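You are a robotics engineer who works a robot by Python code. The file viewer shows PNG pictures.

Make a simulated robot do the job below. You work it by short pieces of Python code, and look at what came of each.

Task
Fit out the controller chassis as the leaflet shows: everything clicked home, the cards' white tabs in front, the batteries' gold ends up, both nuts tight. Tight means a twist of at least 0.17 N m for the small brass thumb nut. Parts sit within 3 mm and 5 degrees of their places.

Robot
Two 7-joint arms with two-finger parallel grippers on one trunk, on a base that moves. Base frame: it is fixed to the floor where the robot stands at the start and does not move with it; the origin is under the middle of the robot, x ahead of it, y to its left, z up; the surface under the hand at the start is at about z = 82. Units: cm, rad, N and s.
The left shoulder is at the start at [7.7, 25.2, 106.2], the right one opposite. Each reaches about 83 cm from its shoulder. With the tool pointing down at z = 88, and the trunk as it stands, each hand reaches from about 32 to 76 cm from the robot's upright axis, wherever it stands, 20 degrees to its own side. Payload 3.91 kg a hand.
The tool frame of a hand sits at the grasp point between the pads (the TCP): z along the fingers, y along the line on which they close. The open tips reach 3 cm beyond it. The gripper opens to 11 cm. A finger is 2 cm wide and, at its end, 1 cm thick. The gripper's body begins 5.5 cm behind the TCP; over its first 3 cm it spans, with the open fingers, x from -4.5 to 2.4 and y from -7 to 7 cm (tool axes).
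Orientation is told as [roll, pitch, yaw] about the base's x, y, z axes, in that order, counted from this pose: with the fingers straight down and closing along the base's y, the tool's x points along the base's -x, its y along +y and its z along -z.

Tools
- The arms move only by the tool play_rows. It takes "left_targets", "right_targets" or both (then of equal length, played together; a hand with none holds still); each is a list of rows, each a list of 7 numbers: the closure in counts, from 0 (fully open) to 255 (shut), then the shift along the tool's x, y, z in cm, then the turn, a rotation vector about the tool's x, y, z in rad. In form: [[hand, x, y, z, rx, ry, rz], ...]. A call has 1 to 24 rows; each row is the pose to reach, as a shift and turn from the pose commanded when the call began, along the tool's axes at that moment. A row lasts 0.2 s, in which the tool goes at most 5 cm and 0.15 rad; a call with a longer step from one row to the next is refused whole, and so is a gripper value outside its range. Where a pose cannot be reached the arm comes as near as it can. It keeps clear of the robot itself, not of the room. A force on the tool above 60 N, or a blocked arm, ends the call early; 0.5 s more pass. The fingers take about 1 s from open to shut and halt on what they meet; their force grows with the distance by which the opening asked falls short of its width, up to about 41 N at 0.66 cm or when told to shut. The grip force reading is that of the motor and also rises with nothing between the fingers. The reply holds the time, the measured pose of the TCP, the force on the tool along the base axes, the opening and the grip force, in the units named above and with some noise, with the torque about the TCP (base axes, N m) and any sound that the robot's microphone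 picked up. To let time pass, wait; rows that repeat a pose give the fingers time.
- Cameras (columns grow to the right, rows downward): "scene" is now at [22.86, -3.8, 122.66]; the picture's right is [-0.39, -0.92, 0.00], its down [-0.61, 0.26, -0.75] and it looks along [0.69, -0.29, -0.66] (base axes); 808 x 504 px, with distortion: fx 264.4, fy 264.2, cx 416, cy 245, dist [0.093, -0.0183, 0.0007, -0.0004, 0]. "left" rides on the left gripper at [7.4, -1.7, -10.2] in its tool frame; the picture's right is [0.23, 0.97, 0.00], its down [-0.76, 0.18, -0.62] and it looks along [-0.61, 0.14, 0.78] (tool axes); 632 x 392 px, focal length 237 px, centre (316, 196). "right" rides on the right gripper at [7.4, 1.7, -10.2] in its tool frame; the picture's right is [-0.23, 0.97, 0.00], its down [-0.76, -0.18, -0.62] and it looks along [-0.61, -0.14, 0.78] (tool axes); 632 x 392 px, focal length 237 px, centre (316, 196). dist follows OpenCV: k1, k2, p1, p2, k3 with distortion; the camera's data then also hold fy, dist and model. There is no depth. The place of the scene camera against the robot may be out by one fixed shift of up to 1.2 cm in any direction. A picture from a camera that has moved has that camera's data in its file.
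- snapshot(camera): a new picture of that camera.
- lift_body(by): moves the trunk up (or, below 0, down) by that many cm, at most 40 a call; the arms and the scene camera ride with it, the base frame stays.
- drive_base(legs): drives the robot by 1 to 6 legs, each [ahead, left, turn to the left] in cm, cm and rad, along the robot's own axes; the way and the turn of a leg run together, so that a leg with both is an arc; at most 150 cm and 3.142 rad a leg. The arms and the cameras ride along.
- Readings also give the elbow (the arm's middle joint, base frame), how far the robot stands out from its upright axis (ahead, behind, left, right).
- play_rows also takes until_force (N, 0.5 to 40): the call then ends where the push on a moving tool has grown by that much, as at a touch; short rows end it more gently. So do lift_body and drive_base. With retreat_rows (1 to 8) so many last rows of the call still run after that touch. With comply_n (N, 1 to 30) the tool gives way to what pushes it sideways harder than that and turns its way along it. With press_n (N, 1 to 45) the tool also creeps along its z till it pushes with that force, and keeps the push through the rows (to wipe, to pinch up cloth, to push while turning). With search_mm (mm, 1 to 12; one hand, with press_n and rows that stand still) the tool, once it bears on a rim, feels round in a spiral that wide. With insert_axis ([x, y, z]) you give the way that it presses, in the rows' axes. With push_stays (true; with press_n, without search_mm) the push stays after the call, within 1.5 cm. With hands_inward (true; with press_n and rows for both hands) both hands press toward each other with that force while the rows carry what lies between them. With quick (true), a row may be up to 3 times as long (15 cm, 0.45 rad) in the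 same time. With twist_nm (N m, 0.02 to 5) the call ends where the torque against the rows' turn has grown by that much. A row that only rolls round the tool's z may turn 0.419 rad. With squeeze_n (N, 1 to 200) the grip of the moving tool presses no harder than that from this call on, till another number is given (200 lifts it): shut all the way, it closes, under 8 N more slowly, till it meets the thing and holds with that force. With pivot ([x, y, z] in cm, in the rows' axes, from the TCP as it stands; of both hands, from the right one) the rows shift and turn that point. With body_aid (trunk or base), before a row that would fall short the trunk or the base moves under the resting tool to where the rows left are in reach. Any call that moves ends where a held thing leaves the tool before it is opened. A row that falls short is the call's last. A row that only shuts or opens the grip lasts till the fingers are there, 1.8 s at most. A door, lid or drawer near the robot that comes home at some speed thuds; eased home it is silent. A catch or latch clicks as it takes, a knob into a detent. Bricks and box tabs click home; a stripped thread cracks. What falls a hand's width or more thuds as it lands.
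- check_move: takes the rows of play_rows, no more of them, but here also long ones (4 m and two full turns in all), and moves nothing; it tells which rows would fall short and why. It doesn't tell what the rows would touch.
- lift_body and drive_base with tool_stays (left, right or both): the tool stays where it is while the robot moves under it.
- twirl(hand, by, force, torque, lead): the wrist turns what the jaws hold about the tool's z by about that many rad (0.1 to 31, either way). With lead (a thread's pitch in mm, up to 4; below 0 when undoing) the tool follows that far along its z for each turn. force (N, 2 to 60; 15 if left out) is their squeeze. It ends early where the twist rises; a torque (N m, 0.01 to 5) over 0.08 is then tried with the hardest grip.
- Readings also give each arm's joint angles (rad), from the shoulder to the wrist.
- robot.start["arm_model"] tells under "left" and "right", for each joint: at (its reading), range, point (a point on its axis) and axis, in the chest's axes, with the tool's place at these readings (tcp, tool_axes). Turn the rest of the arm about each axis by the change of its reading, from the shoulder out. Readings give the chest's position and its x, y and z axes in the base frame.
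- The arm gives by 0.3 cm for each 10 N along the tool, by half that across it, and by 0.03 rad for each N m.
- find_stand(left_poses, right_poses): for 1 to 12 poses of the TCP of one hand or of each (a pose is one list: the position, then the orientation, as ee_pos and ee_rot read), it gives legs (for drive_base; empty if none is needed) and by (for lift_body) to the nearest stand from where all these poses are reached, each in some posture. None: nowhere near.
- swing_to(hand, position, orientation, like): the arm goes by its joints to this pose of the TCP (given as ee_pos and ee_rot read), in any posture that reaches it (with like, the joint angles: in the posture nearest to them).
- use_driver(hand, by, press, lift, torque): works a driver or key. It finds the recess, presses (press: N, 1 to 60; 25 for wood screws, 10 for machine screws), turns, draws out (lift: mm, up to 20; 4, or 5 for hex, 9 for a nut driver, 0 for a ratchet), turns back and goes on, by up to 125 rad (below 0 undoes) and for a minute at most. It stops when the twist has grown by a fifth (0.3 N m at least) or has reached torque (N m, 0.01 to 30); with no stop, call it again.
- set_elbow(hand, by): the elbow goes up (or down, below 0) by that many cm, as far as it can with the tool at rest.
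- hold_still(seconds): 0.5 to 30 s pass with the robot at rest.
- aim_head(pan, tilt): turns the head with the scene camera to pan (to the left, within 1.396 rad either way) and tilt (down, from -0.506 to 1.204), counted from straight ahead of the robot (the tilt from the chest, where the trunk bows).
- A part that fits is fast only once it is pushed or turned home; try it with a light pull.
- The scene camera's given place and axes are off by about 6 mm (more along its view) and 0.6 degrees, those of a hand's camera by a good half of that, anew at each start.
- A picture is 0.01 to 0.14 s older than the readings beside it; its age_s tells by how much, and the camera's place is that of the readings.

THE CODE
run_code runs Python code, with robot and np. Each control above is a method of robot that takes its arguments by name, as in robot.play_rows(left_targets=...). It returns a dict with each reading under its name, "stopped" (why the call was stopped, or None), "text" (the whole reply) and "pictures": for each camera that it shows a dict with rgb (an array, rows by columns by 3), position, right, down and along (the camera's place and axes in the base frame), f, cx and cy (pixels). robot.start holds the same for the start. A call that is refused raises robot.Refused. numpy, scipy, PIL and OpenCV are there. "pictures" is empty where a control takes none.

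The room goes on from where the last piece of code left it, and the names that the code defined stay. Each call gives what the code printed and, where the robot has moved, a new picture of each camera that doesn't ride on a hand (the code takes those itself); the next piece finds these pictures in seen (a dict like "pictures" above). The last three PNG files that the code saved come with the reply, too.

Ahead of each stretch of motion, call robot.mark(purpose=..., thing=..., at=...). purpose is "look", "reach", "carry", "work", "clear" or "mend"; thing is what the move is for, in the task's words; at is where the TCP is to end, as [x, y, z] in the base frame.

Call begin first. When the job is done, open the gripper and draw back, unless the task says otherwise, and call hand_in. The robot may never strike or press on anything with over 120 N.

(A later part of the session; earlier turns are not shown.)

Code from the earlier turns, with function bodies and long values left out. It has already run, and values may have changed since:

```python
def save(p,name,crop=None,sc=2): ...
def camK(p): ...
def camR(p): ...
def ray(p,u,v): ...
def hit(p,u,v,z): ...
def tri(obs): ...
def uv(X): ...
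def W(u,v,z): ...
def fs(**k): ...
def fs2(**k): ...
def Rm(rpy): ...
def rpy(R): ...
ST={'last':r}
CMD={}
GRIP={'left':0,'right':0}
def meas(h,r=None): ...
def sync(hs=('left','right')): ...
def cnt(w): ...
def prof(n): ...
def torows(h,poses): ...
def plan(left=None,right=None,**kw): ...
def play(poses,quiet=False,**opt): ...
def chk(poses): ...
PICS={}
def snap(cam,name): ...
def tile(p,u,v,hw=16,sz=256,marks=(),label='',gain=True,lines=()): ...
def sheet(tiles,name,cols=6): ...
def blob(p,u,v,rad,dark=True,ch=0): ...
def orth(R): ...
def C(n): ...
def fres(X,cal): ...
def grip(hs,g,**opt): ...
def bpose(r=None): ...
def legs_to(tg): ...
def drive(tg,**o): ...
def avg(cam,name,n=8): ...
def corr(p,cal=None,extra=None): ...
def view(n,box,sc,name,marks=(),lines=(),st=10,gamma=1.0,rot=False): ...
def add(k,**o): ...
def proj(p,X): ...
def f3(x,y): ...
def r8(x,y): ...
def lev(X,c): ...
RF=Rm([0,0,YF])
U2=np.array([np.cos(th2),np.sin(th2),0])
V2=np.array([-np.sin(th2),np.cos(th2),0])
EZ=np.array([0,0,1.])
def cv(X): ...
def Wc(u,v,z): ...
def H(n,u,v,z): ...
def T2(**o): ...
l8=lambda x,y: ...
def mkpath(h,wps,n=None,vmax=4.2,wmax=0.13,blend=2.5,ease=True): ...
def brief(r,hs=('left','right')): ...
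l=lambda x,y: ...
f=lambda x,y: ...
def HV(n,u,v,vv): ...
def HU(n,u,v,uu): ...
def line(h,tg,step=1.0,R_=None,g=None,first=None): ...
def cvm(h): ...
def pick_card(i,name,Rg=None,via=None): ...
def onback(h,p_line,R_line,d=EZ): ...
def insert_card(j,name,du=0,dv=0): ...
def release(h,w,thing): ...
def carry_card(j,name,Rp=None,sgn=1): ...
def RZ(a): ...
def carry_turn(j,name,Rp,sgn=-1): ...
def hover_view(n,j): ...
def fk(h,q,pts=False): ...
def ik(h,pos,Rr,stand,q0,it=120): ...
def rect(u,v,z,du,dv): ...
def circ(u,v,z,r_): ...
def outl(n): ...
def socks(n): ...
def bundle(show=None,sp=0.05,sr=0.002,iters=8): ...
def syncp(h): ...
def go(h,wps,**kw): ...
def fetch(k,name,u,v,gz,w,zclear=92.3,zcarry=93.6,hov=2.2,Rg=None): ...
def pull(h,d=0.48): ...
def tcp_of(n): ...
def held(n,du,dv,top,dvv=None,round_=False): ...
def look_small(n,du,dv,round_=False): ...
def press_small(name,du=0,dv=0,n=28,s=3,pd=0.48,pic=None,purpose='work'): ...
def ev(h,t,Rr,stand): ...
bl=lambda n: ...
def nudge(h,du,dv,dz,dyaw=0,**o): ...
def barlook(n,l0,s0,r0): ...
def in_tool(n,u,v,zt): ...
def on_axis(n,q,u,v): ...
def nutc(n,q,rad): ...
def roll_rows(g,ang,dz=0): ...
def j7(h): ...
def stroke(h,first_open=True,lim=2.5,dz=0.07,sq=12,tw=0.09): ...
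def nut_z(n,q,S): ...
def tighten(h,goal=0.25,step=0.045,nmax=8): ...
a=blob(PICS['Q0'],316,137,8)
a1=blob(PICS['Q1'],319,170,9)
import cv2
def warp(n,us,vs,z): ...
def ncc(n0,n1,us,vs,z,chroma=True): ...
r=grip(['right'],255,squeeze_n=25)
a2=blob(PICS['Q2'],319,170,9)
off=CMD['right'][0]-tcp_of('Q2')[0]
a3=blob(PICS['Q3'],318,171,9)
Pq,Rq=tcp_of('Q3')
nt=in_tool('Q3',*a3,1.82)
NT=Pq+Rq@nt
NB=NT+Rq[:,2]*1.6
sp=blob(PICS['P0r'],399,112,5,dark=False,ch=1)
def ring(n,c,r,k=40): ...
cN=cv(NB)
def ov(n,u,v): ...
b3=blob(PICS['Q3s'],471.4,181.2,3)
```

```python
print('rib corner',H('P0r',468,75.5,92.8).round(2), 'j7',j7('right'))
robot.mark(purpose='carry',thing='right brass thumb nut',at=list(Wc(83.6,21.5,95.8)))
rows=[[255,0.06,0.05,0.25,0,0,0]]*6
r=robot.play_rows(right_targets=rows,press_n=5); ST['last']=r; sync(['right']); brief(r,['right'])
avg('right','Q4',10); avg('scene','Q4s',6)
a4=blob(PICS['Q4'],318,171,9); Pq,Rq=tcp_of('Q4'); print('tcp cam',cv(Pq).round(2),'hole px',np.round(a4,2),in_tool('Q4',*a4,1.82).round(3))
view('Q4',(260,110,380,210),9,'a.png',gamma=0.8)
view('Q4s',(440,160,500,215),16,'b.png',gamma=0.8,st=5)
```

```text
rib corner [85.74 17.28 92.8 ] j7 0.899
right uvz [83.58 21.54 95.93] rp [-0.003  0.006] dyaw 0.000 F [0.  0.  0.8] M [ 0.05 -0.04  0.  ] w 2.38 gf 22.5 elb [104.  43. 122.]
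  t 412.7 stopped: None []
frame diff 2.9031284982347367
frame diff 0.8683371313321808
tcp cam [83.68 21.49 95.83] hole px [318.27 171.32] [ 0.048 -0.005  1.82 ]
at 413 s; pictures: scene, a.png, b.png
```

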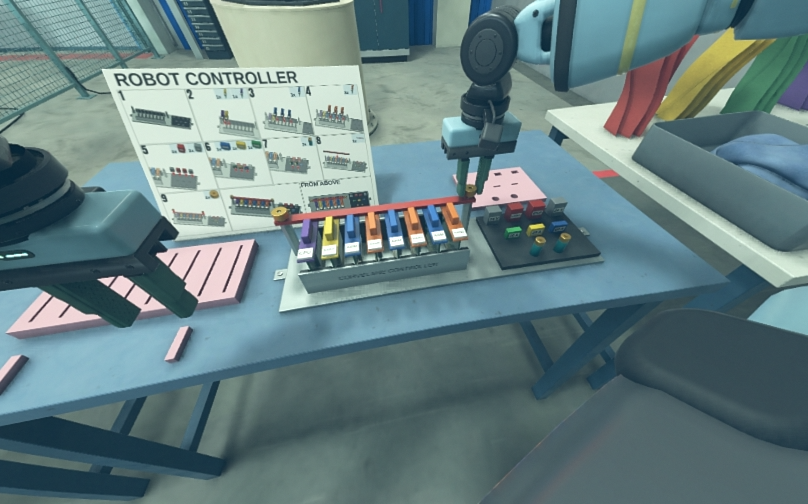

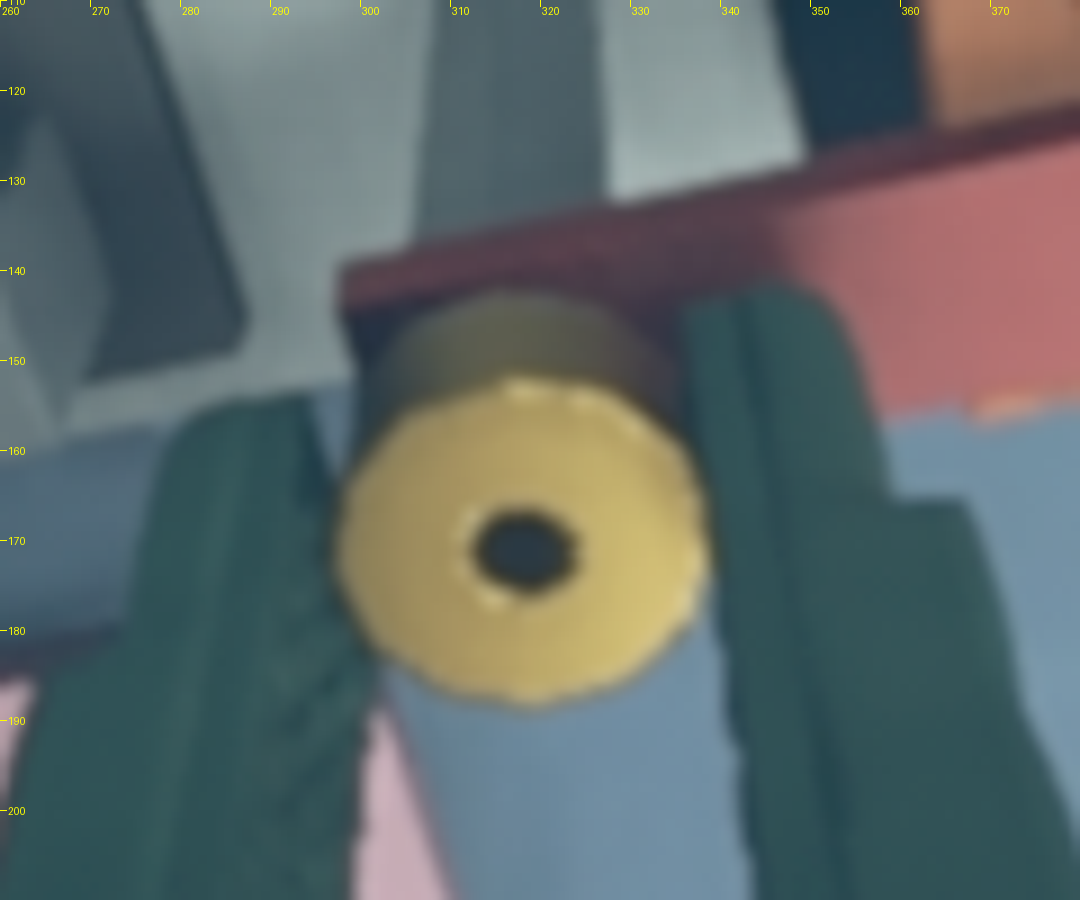

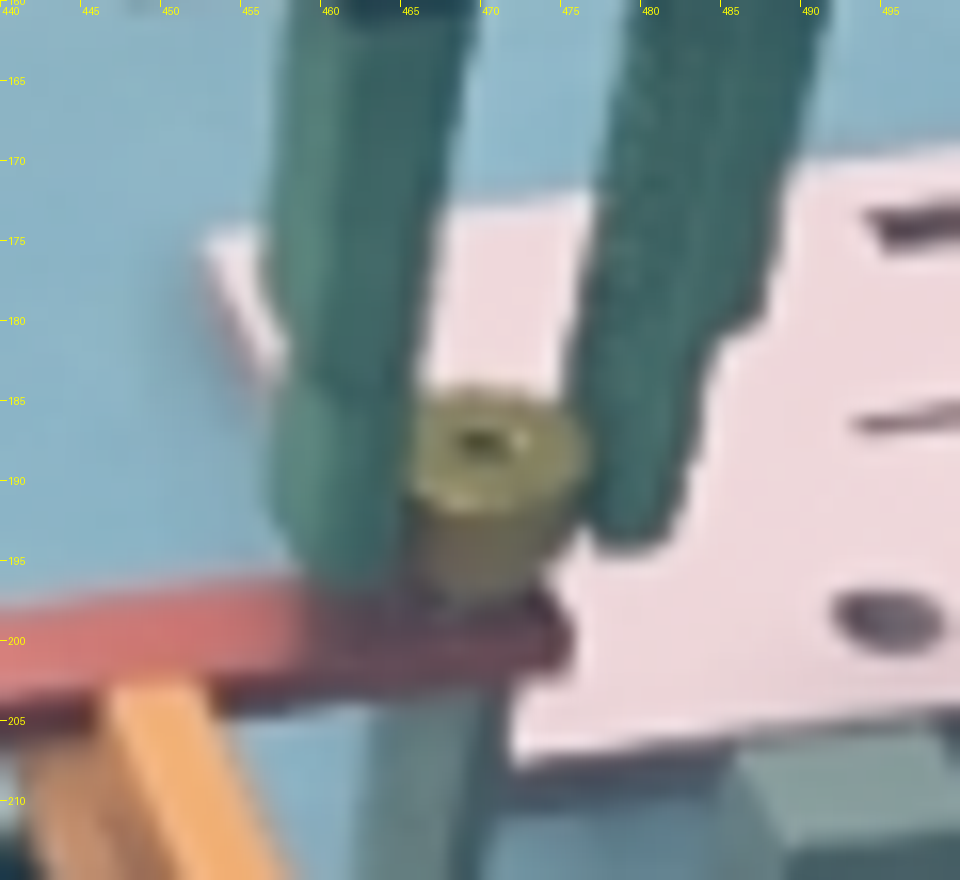

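```python
print([l for l in ST['last']['text'].split('\n') if 'allow' in l])
robot.mark(purpose='work',thing='right brass thumb nut',at=list(Wc(83.65,21.5,95.3)))
r=robot.play_rows(right_targets=roll_rows(255,1.85),press_n=4,twist_nm=0.12); ST['last']=r; sync(['right']); brief(r,['right']); print('j7',j7('right'),[l for l in r['text'].split('\n') if 'allow' in l])
avg('right','Q5',8); avg('scene','Q5s',6)
a5=blob(PICS['Q5'],318,171,9); Pq,Rq=tcp_of('Q5'); print('tcp cam',cv(Pq).round(2),'hole px',np.round(a5,2),in_tool('Q5',*a5,1.82).round(3))
view('Q5',(260,110,380,210),9,'a.png',gamma=0.8)
view('Q5s',(440,160,500,215),16,'b.png',gamma=0.8,st=5)
```

```text
["right joints allow a turn about the tool's z of: [2.269, -4.014]"]
right uvz [83.56 21.43 95.65] rp [-0.008 -0.002] dyaw -1.853 F [ 2.3 -0.7  2.3] M [-0.01 -0.   -0.01] w 2.22 gf 24.1 elb [105.  40. 126.]
  t 414.6 stopped: None []
j7 2.646 ["right joints allow a turn about the tool's z of: [0.349, -5.76]"]
frame diff 5.117885128735038
frame diff 0.8664725103462727
tcp cam [83.65 21.48 95.67] hole px [318.21 174.03] [-0.134 -0.051  1.82 ]
at 415 s; pictures: scene, a.png, b.png
```

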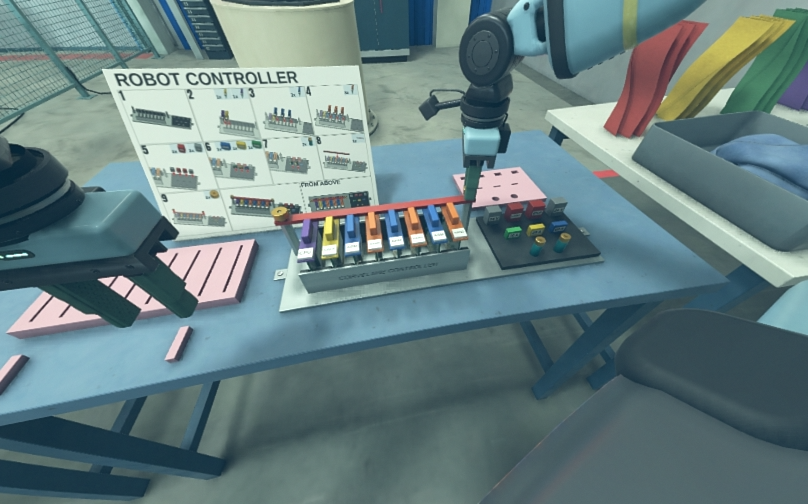

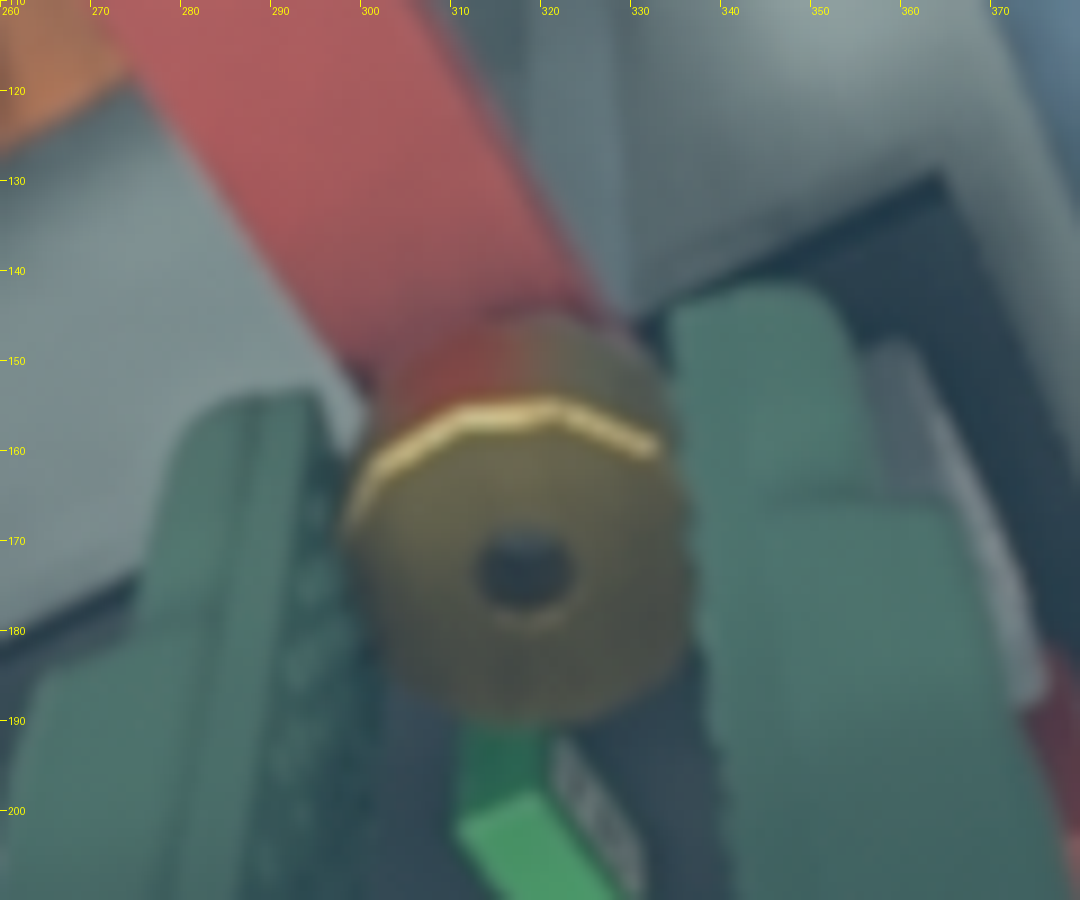

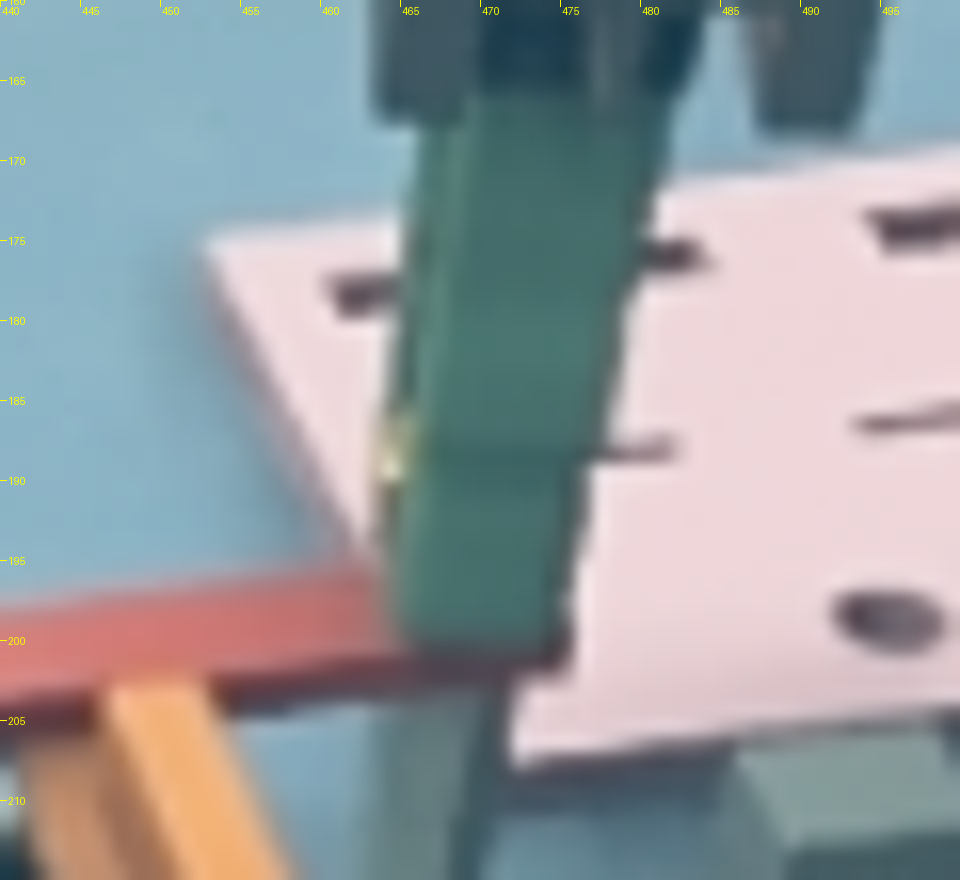

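```python
def strokeR(h,A=5.3,corr=(0,0,0),sq=12,tw=0.09,lead=0.1):
    g=cnt(3.3); Rr=meas(h)[1]; s=Rr.T@(U2*corr[0]+V2*corr[1]+EZ*corr[2]); n=int(np.ceil(A/0.41))
    rows=[[g,0,0,0,0,0,0]]+[[g,s[0],s[1],s[2],0,0,-A*(i+1)/n] for i in range(n)]
    r=robot.play_rows(**{h+'_targets':rows}); ST['last']=r
    if r['stopped']: brief(r,[h]); return r
    a=j7(h)
    rows=[[255,0,0,0,0,0,0]]+[[255,0,0,lead*A/(2*np.pi)*(i+1)/n,0,0,A*(i+1)/n] for i in range(n)]
    r=robot.play_rows(**{h+'_targets':rows},twist_nm=tw,squeeze_n=sq); ST['last']=r
    sync([h]); GRIP[h]=255; print('j7',a,'->',j7(h),end=' '); brief(r,[h]); return r
def nutinfo(n,cam='right'):
    avg(cam,n,6); q=blob(PICS[n],318,173,9); P,Rr=tcp_of(n); o=in_tool(n,*q,1.7); print(n,'tcp cam',cv(P).round(2),'hole px',np.round(q,1),'at z1.7',o.round(2),cv(P+Rr@o).round(2))
robot.mark(purpose='work',thing='right brass thumb nut',at=list(Wc(83.68,21.5,95.3)))
r=strokeR('right',corr=(0.05,0,0)); nutinfo('Q6')
if not r['stopped']:
    r=strokeR('right'); nutinfo('Q7')
view('Q6',(260,110,380,210),9,'a.png',gamma=0.8)
if 'Q7' in PICS: view('Q7',(260,110,380,210),9,'b.png',gamma=0.8)
```

```text
j7 -2.471 -> 2.648 right uvz [83.72 21.35 95.56] rp [-0.009 -0.001] dyaw -1.853 F [0.1 0.  0.9] M [ 0.   -0.03  0.03] w 2.36 gf 9.6 elb [105.  40. 126.]
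  t 422.2 stopped: None []
frame diff 2.8841465383621805
Q6 tcp cam [83.6  21.33 95.55] hole px [318.1 175.9] at z1.7 [-0.18 -0.07  1.7 ] [83.74 21.48 93.85]
j7 -2.468 -> 2.662 right uvz [83.65 21.26 95.49] rp [-0.007 -0.001] dyaw -1.854 F [-0.  -0.4  0.1] M [0.02 0.03 0.02] w 2.45 gf 10.0 elb [105.  40. 126.]
  t 429.7 stopped: None []
frame diff 4.946573882717644
Q7 tcp cam [83.71 21.3  95.51] hole px [318.4 175.2] at z1.7 [-0.14 -0.04  1.7 ] [83.8  21.41 93.81]
at 430 s; pictures: scene, a.png, b.png
```

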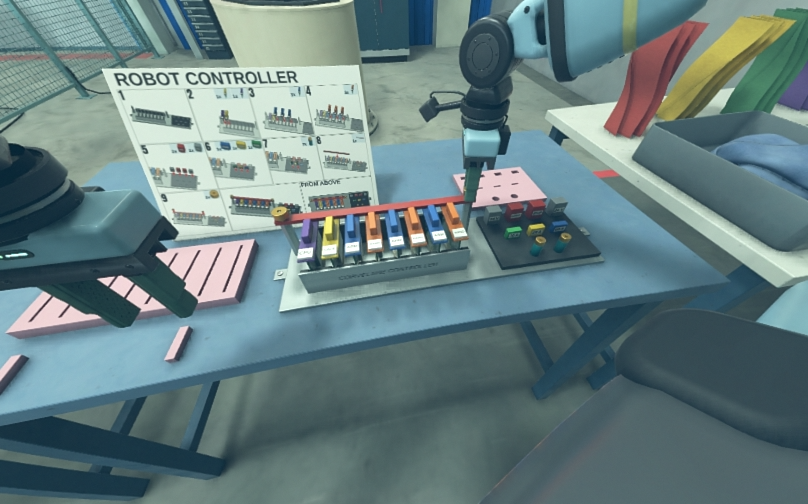

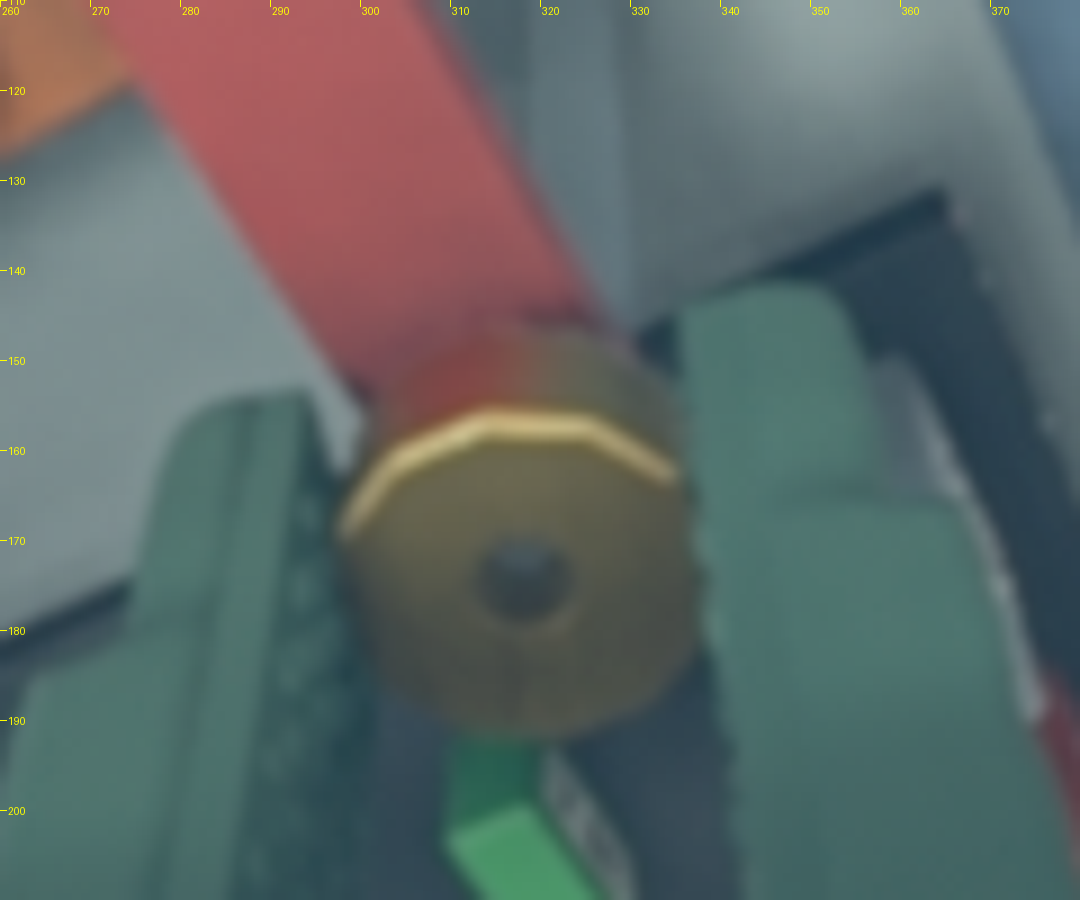

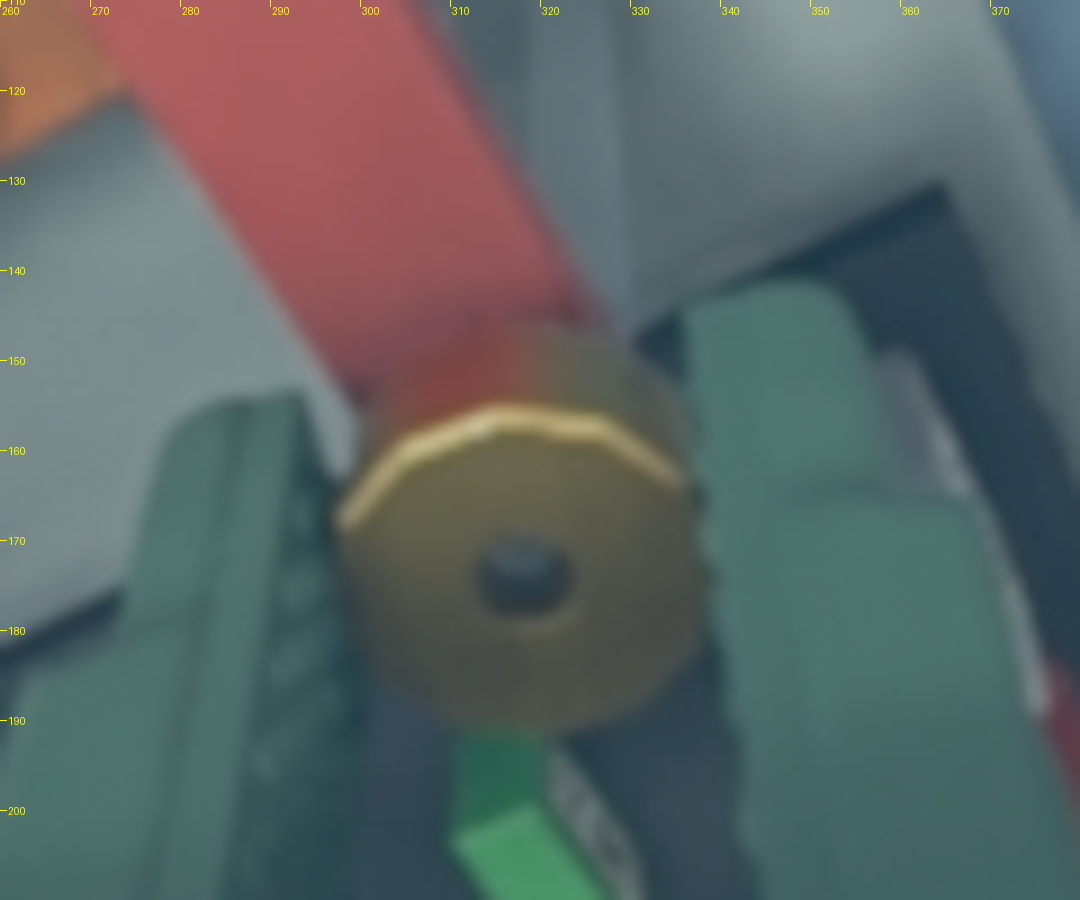

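```python
robot.mark(purpose='work',thing='right brass thumb nut',at=list(Wc(83.68,21.45,95.3)))
r=strokeR('right',corr=(0.0,0.11,0)); nutinfo('Q8')
if not r['stopped']:
    r=strokeR('right'); nutinfo('Q9')
view('Q8',(260,110,380,210),9,'a.png',gamma=0.8)
if 'Q9' in PICS: view('Q9',(260,110,380,210),9,'b.png',gamma=0.8)
```

```text
j7 -2.471 -> 2.665 right uvz [83.56 21.52 95.29] rp [-0.007 -0.005] dyaw -1.852 F [ 0.1 -0.3 -0.6] M [-0.02  0.08 -0.01] w 2.26 gf 11.0 elb [105.  40. 126.]
  t 437.0 stopped: None []
frame diff 2.1764079049341256
Q8 tcp cam [83.65 21.43 95.24] hole px [317.9 175.8] at z1.7 [-0.17 -0.08  1.7 ] [83.79 21.57 93.54]
j7 -2.47 -> 2.679 right uvz [83.6  21.46 95.3 ] rp [-0.008 -0.004] dyaw -1.857 F [ 0.1 -2.1  0.5] M [-0.07 -0.02 -0.01] w 2.39 gf 9.7 elb [105.  41. 125.]
  t 444.4 stopped: None []
frame diff 6.939730797382244
Q9 tcp cam [83.58 21.54 95.3 ] hole px [318.2 176. ] at z1.7 [-0.19 -0.06  1.7 ] [83.7  21.71 93.6 ]
at 444 s; pictures: scene, a.png, b.png
```

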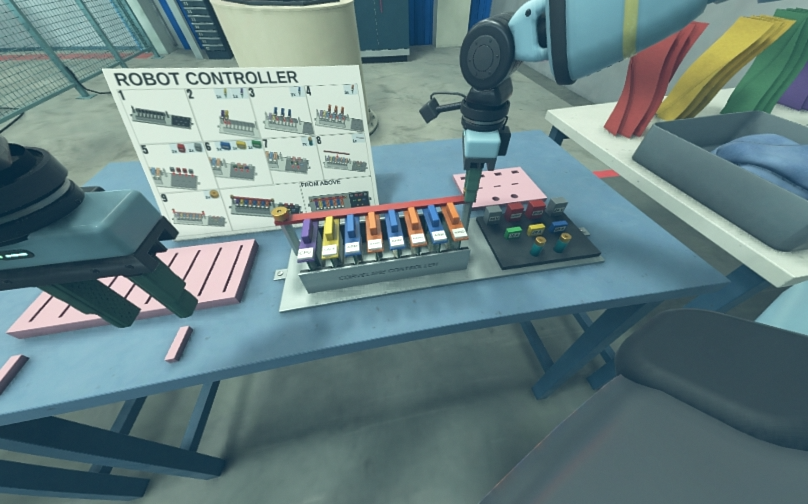

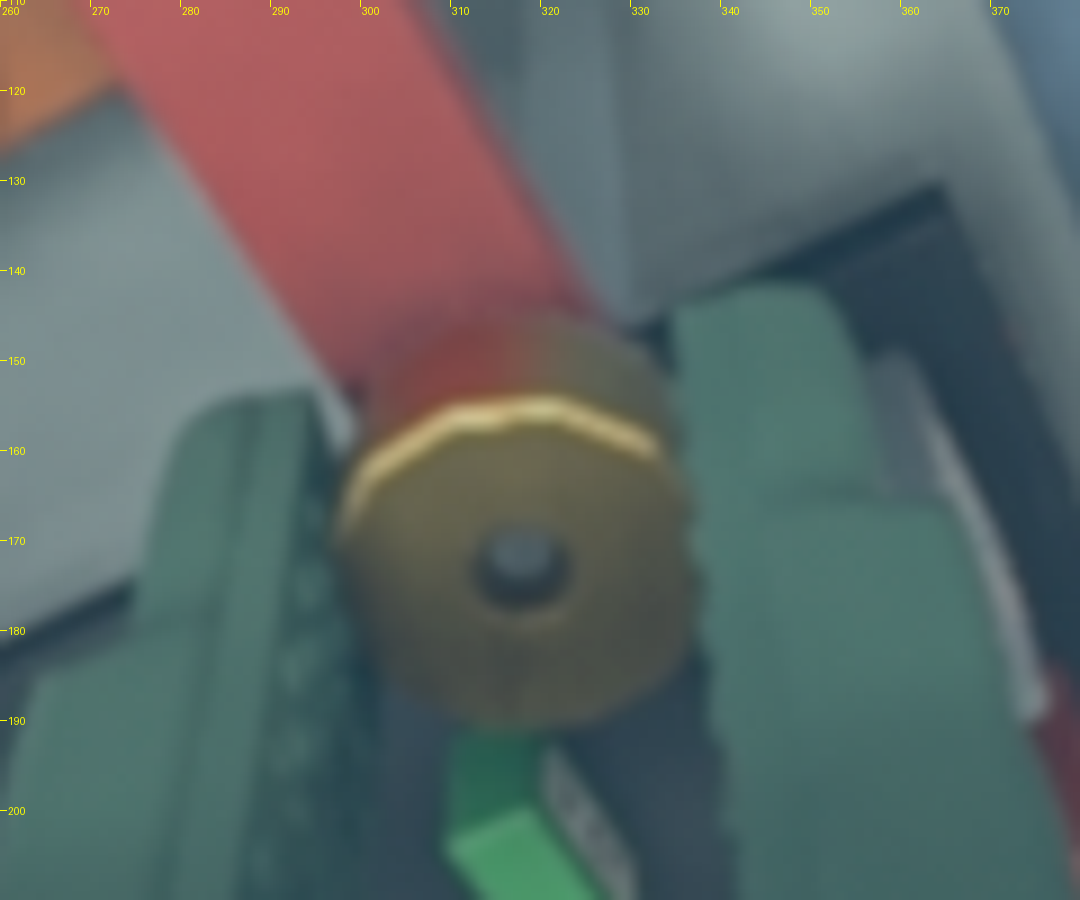

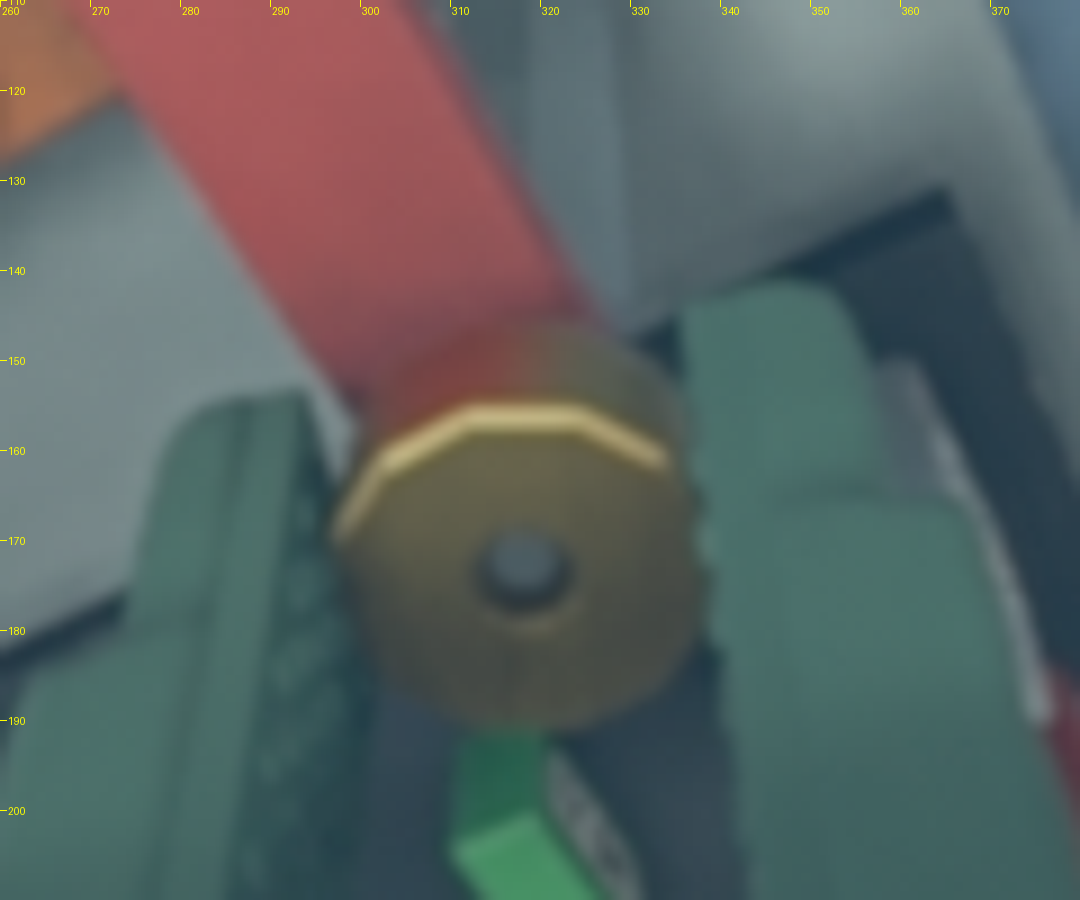

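```python
robot.mark(purpose='work',thing='right brass thumb nut',at=list(Wc(83.62,21.45,95.3)))
r=strokeR('right',corr=(0.0,-0.06,0.03),lead=0.08); nutinfo('Q10'); print(r['text'])
view('Q10',(260,110,380,210),9,'a.png',gamma=0.8)
```

```text
j7 -2.463 -> 0.599 right uvz [83.55 21.45 95.29] rp [-0.001  0.005] dyaw 0.337 F [-0.5 -0.2 -0.4] M [-0.03  0.01  0.03] w 2.31 gf 10.0 elb [104.  44. 121.]
  t 451.3 stopped: stopped in row 10 (right hand): the torque grew by the amount asked; the commanded pose is now the measured one ['stopped in row 10 (right hand): the torque grew by the amount asked; the commanded pose is now the measured one']
frame diff 1.0930960991991734
Q10 tcp cam [83.68 21.44 95.32] hole px [318.4 173.3] at z1.7 [-0.01 -0.01  1.7 ] [83.67 21.45 93.62]
time_s: 451.3
left_ee_pos: [89.68, -56.16, 99.99]
left_ee_rot: [0.002, -0.002, 2.761]
left_contact_force: [-0.6, -0.6, -0.3]
left_moment: [0.0, -0.02, -0.03]
left_gripper_width: 4.04
left_grip_force: 0.1
left_joint angles: [2.255, 0.466, -1.389, 1.749, 1.733, -1.787, 0.934]
left_elbow: [100.1, -83.9, 112.16]
right_ee_pos: [85.6, -10.62, 95.29]
right_ee_rot: [-0.001, 0.005, 3.104]
right_contact_force: [-0.5, 0.0, -0.4]
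right_moment: [-0.02, 0.02, 0.03]
right_gripper_width: 2.31
right_grip_force: 10.0
right_joint angles: [-0.311, 2.255, 0.764, 1.677, 1.983, -1.333, 0.599]
right_elbow: [112.39, 2.95, 120.57]
right joints allow a turn about the tool's z of: [2.618, -3.665]
trunk travel left (down, up): [-33.8, 17.6]
robot x, y, heading: [138.38, -46.54, 3.142]
stands out: [58.2, 30.9, 44.1, 57.7]
chest position: [132.69, -46.77, 108.43]
chest axes: [[-0.8522, 0.002, -0.5232], [-0.0023, -1.0, 0.0], [-0.5232, 0.0012, 0.8522]]
head pan, tilt: [-0.55, 0.799]
stopped in row 10 (right hand): the torque grew by the amount asked; the commanded pose is now the measured one
at 451 s; pictures: scene, a.png
```

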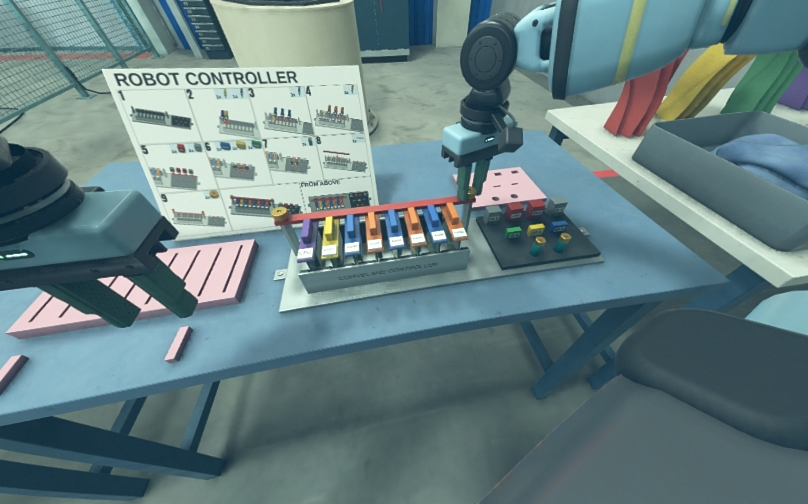

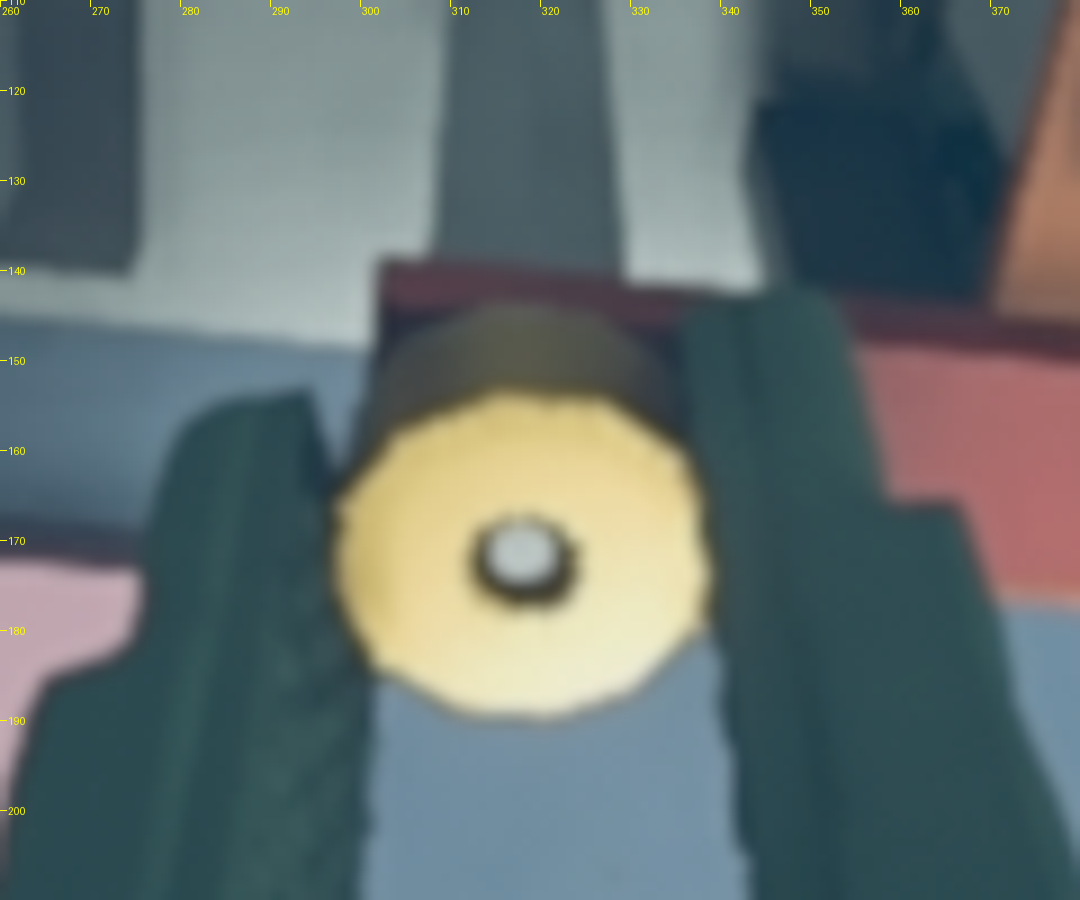

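```python
robot.mark(purpose='work',thing='right brass thumb nut',at=list(meas('right')[0]))
rows=[[255,0,0,0,0,0,0.04*(i+1)] for i in range(18)]
r=robot.play_rows(right_targets=[[255,0,0,0,0,0,0]]+rows,twist_nm=0.22,squeeze_n=35); ST['last']=r; sync(['right']); print('j7',j7('right')); brief(r,['right']); print(r['right_moment'])
avg('right','Q11',8)
view('Q11',(260,110,380,210),9,'a.png',gamma=0.8)
```

```text
j7 0.7
right uvz [83.54 21.46 95.29] rp [-0.002  0.004] dyaw 0.232 F [-0.1  0.1  1.3] M [ 0.13  0.04 -0.01] w 2.24 gf 32.1 elb [104.  44. 120.]
  t 453.4 stopped: stopped in row 5 (right hand): the torque grew by the amount asked; the commanded pose is now the measured one ['stopped in row 5 (right hand): the torque grew by the amount asked; the commanded pose is now the measured one']
[0.14, -0.01, -0.01]
frame diff 2.013721153018169
at 453 s; pictures: scene, a.png
```

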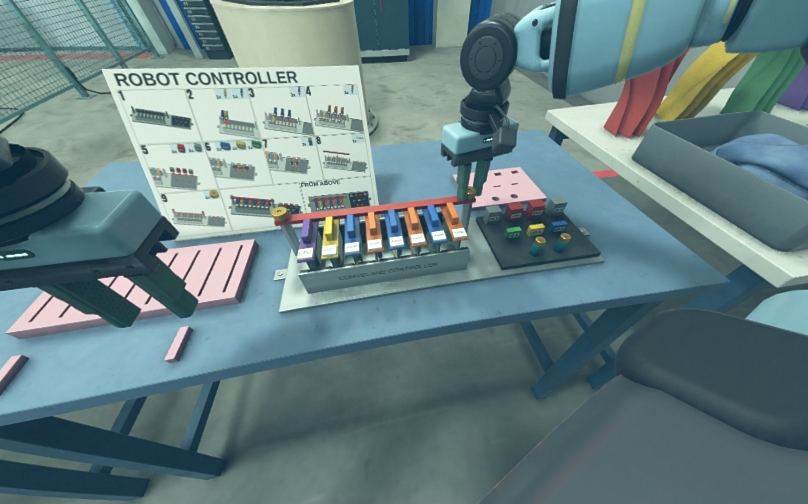

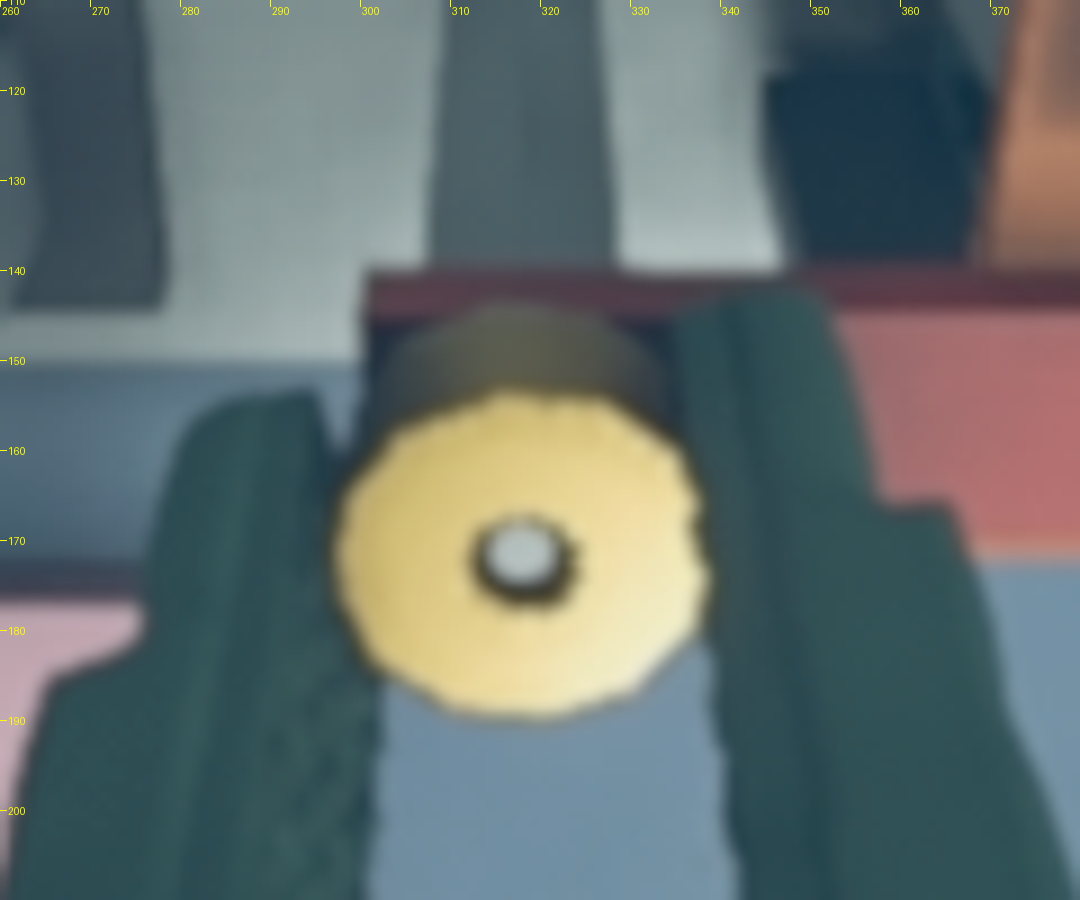

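```python
robot.mark(purpose='work',thing='right brass thumb nut',at=list(meas('right')[0]))
r=tighten('right',goal=0.24,step=0.05,nmax=3)
avg('right','Q12',8)
view('Q12',(260,110,380,210),9,'a.png',gamma=0.8)
```

```text
j7 0.733 Mz 0.29 F [-0.4, 1.6, -0.6] w 2.24 gf 32.0 [] None
frame diff 15.124407991044519
at 454 s; pictures: scene, a.png
```

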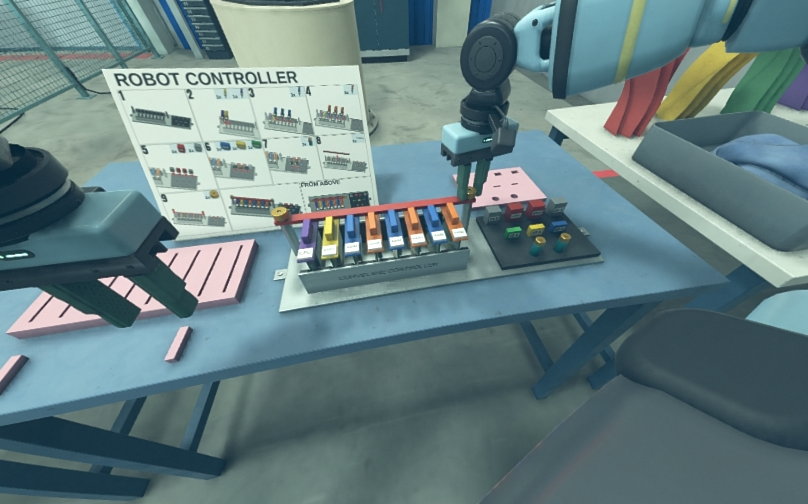

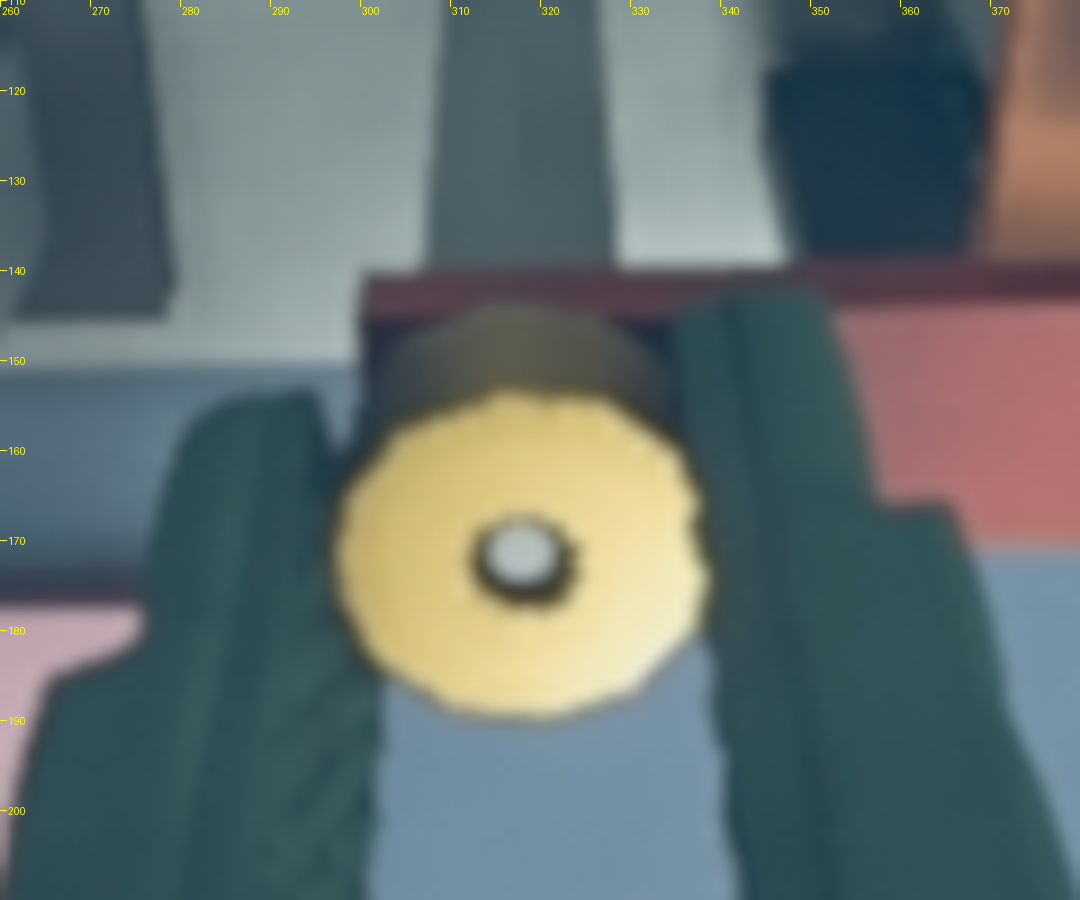

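```python
end=Wc(97,31,106)
robot.mark(purpose='clear',thing='right brass thumb nut',at=list(end))
r=robot.play_rows(right_targets=[[cnt(4.0),0,0,0,0,0,0]]); ST['last']=r; GRIP['right']=cnt(4.0); sync(['right']); brief(r,['right'])
c0,R0=CMD['right']
go('right',[(c0+EZ*5,R0,cnt(4.0),3.0),(end,R0,0)])
avg('scene','Zs',16); avg('right','Zr',12); avg('left','Zl',16)
view('Zs',(250,170,620,330),4.2,'a.png',st=20)
save(PICS['Zr'],'b.png',sc=2); save(PICS['Zl'],'c.png',sc=2)
```

```text
right uvz [83.54 21.46 95.28] rp [-0.001  0.006] dyaw 0.188 F [-0.5 -0.4  0. ] M [ 0.01 -0.03 -0.03] w 4.06 gf 0.1 elb [104.  44. 121.]
  t 454.4 stopped: None []
right uvz [ 97.12  30.89 105.91] rp [-0.003  0.002] dyaw 0.185 F [ 0.   0.2 -0.5] M [ 0.03 -0.01  0.02] w 11.0 gf 0.0 elb [114.  55. 117.]
  t 456.4 stopped: None []
frame diff 0.8680228141861805
frame diff 9.25351303496082
frame diff 4.558728633858607
at 456 s; pictures: scene, a.png, b.png, c.png
```

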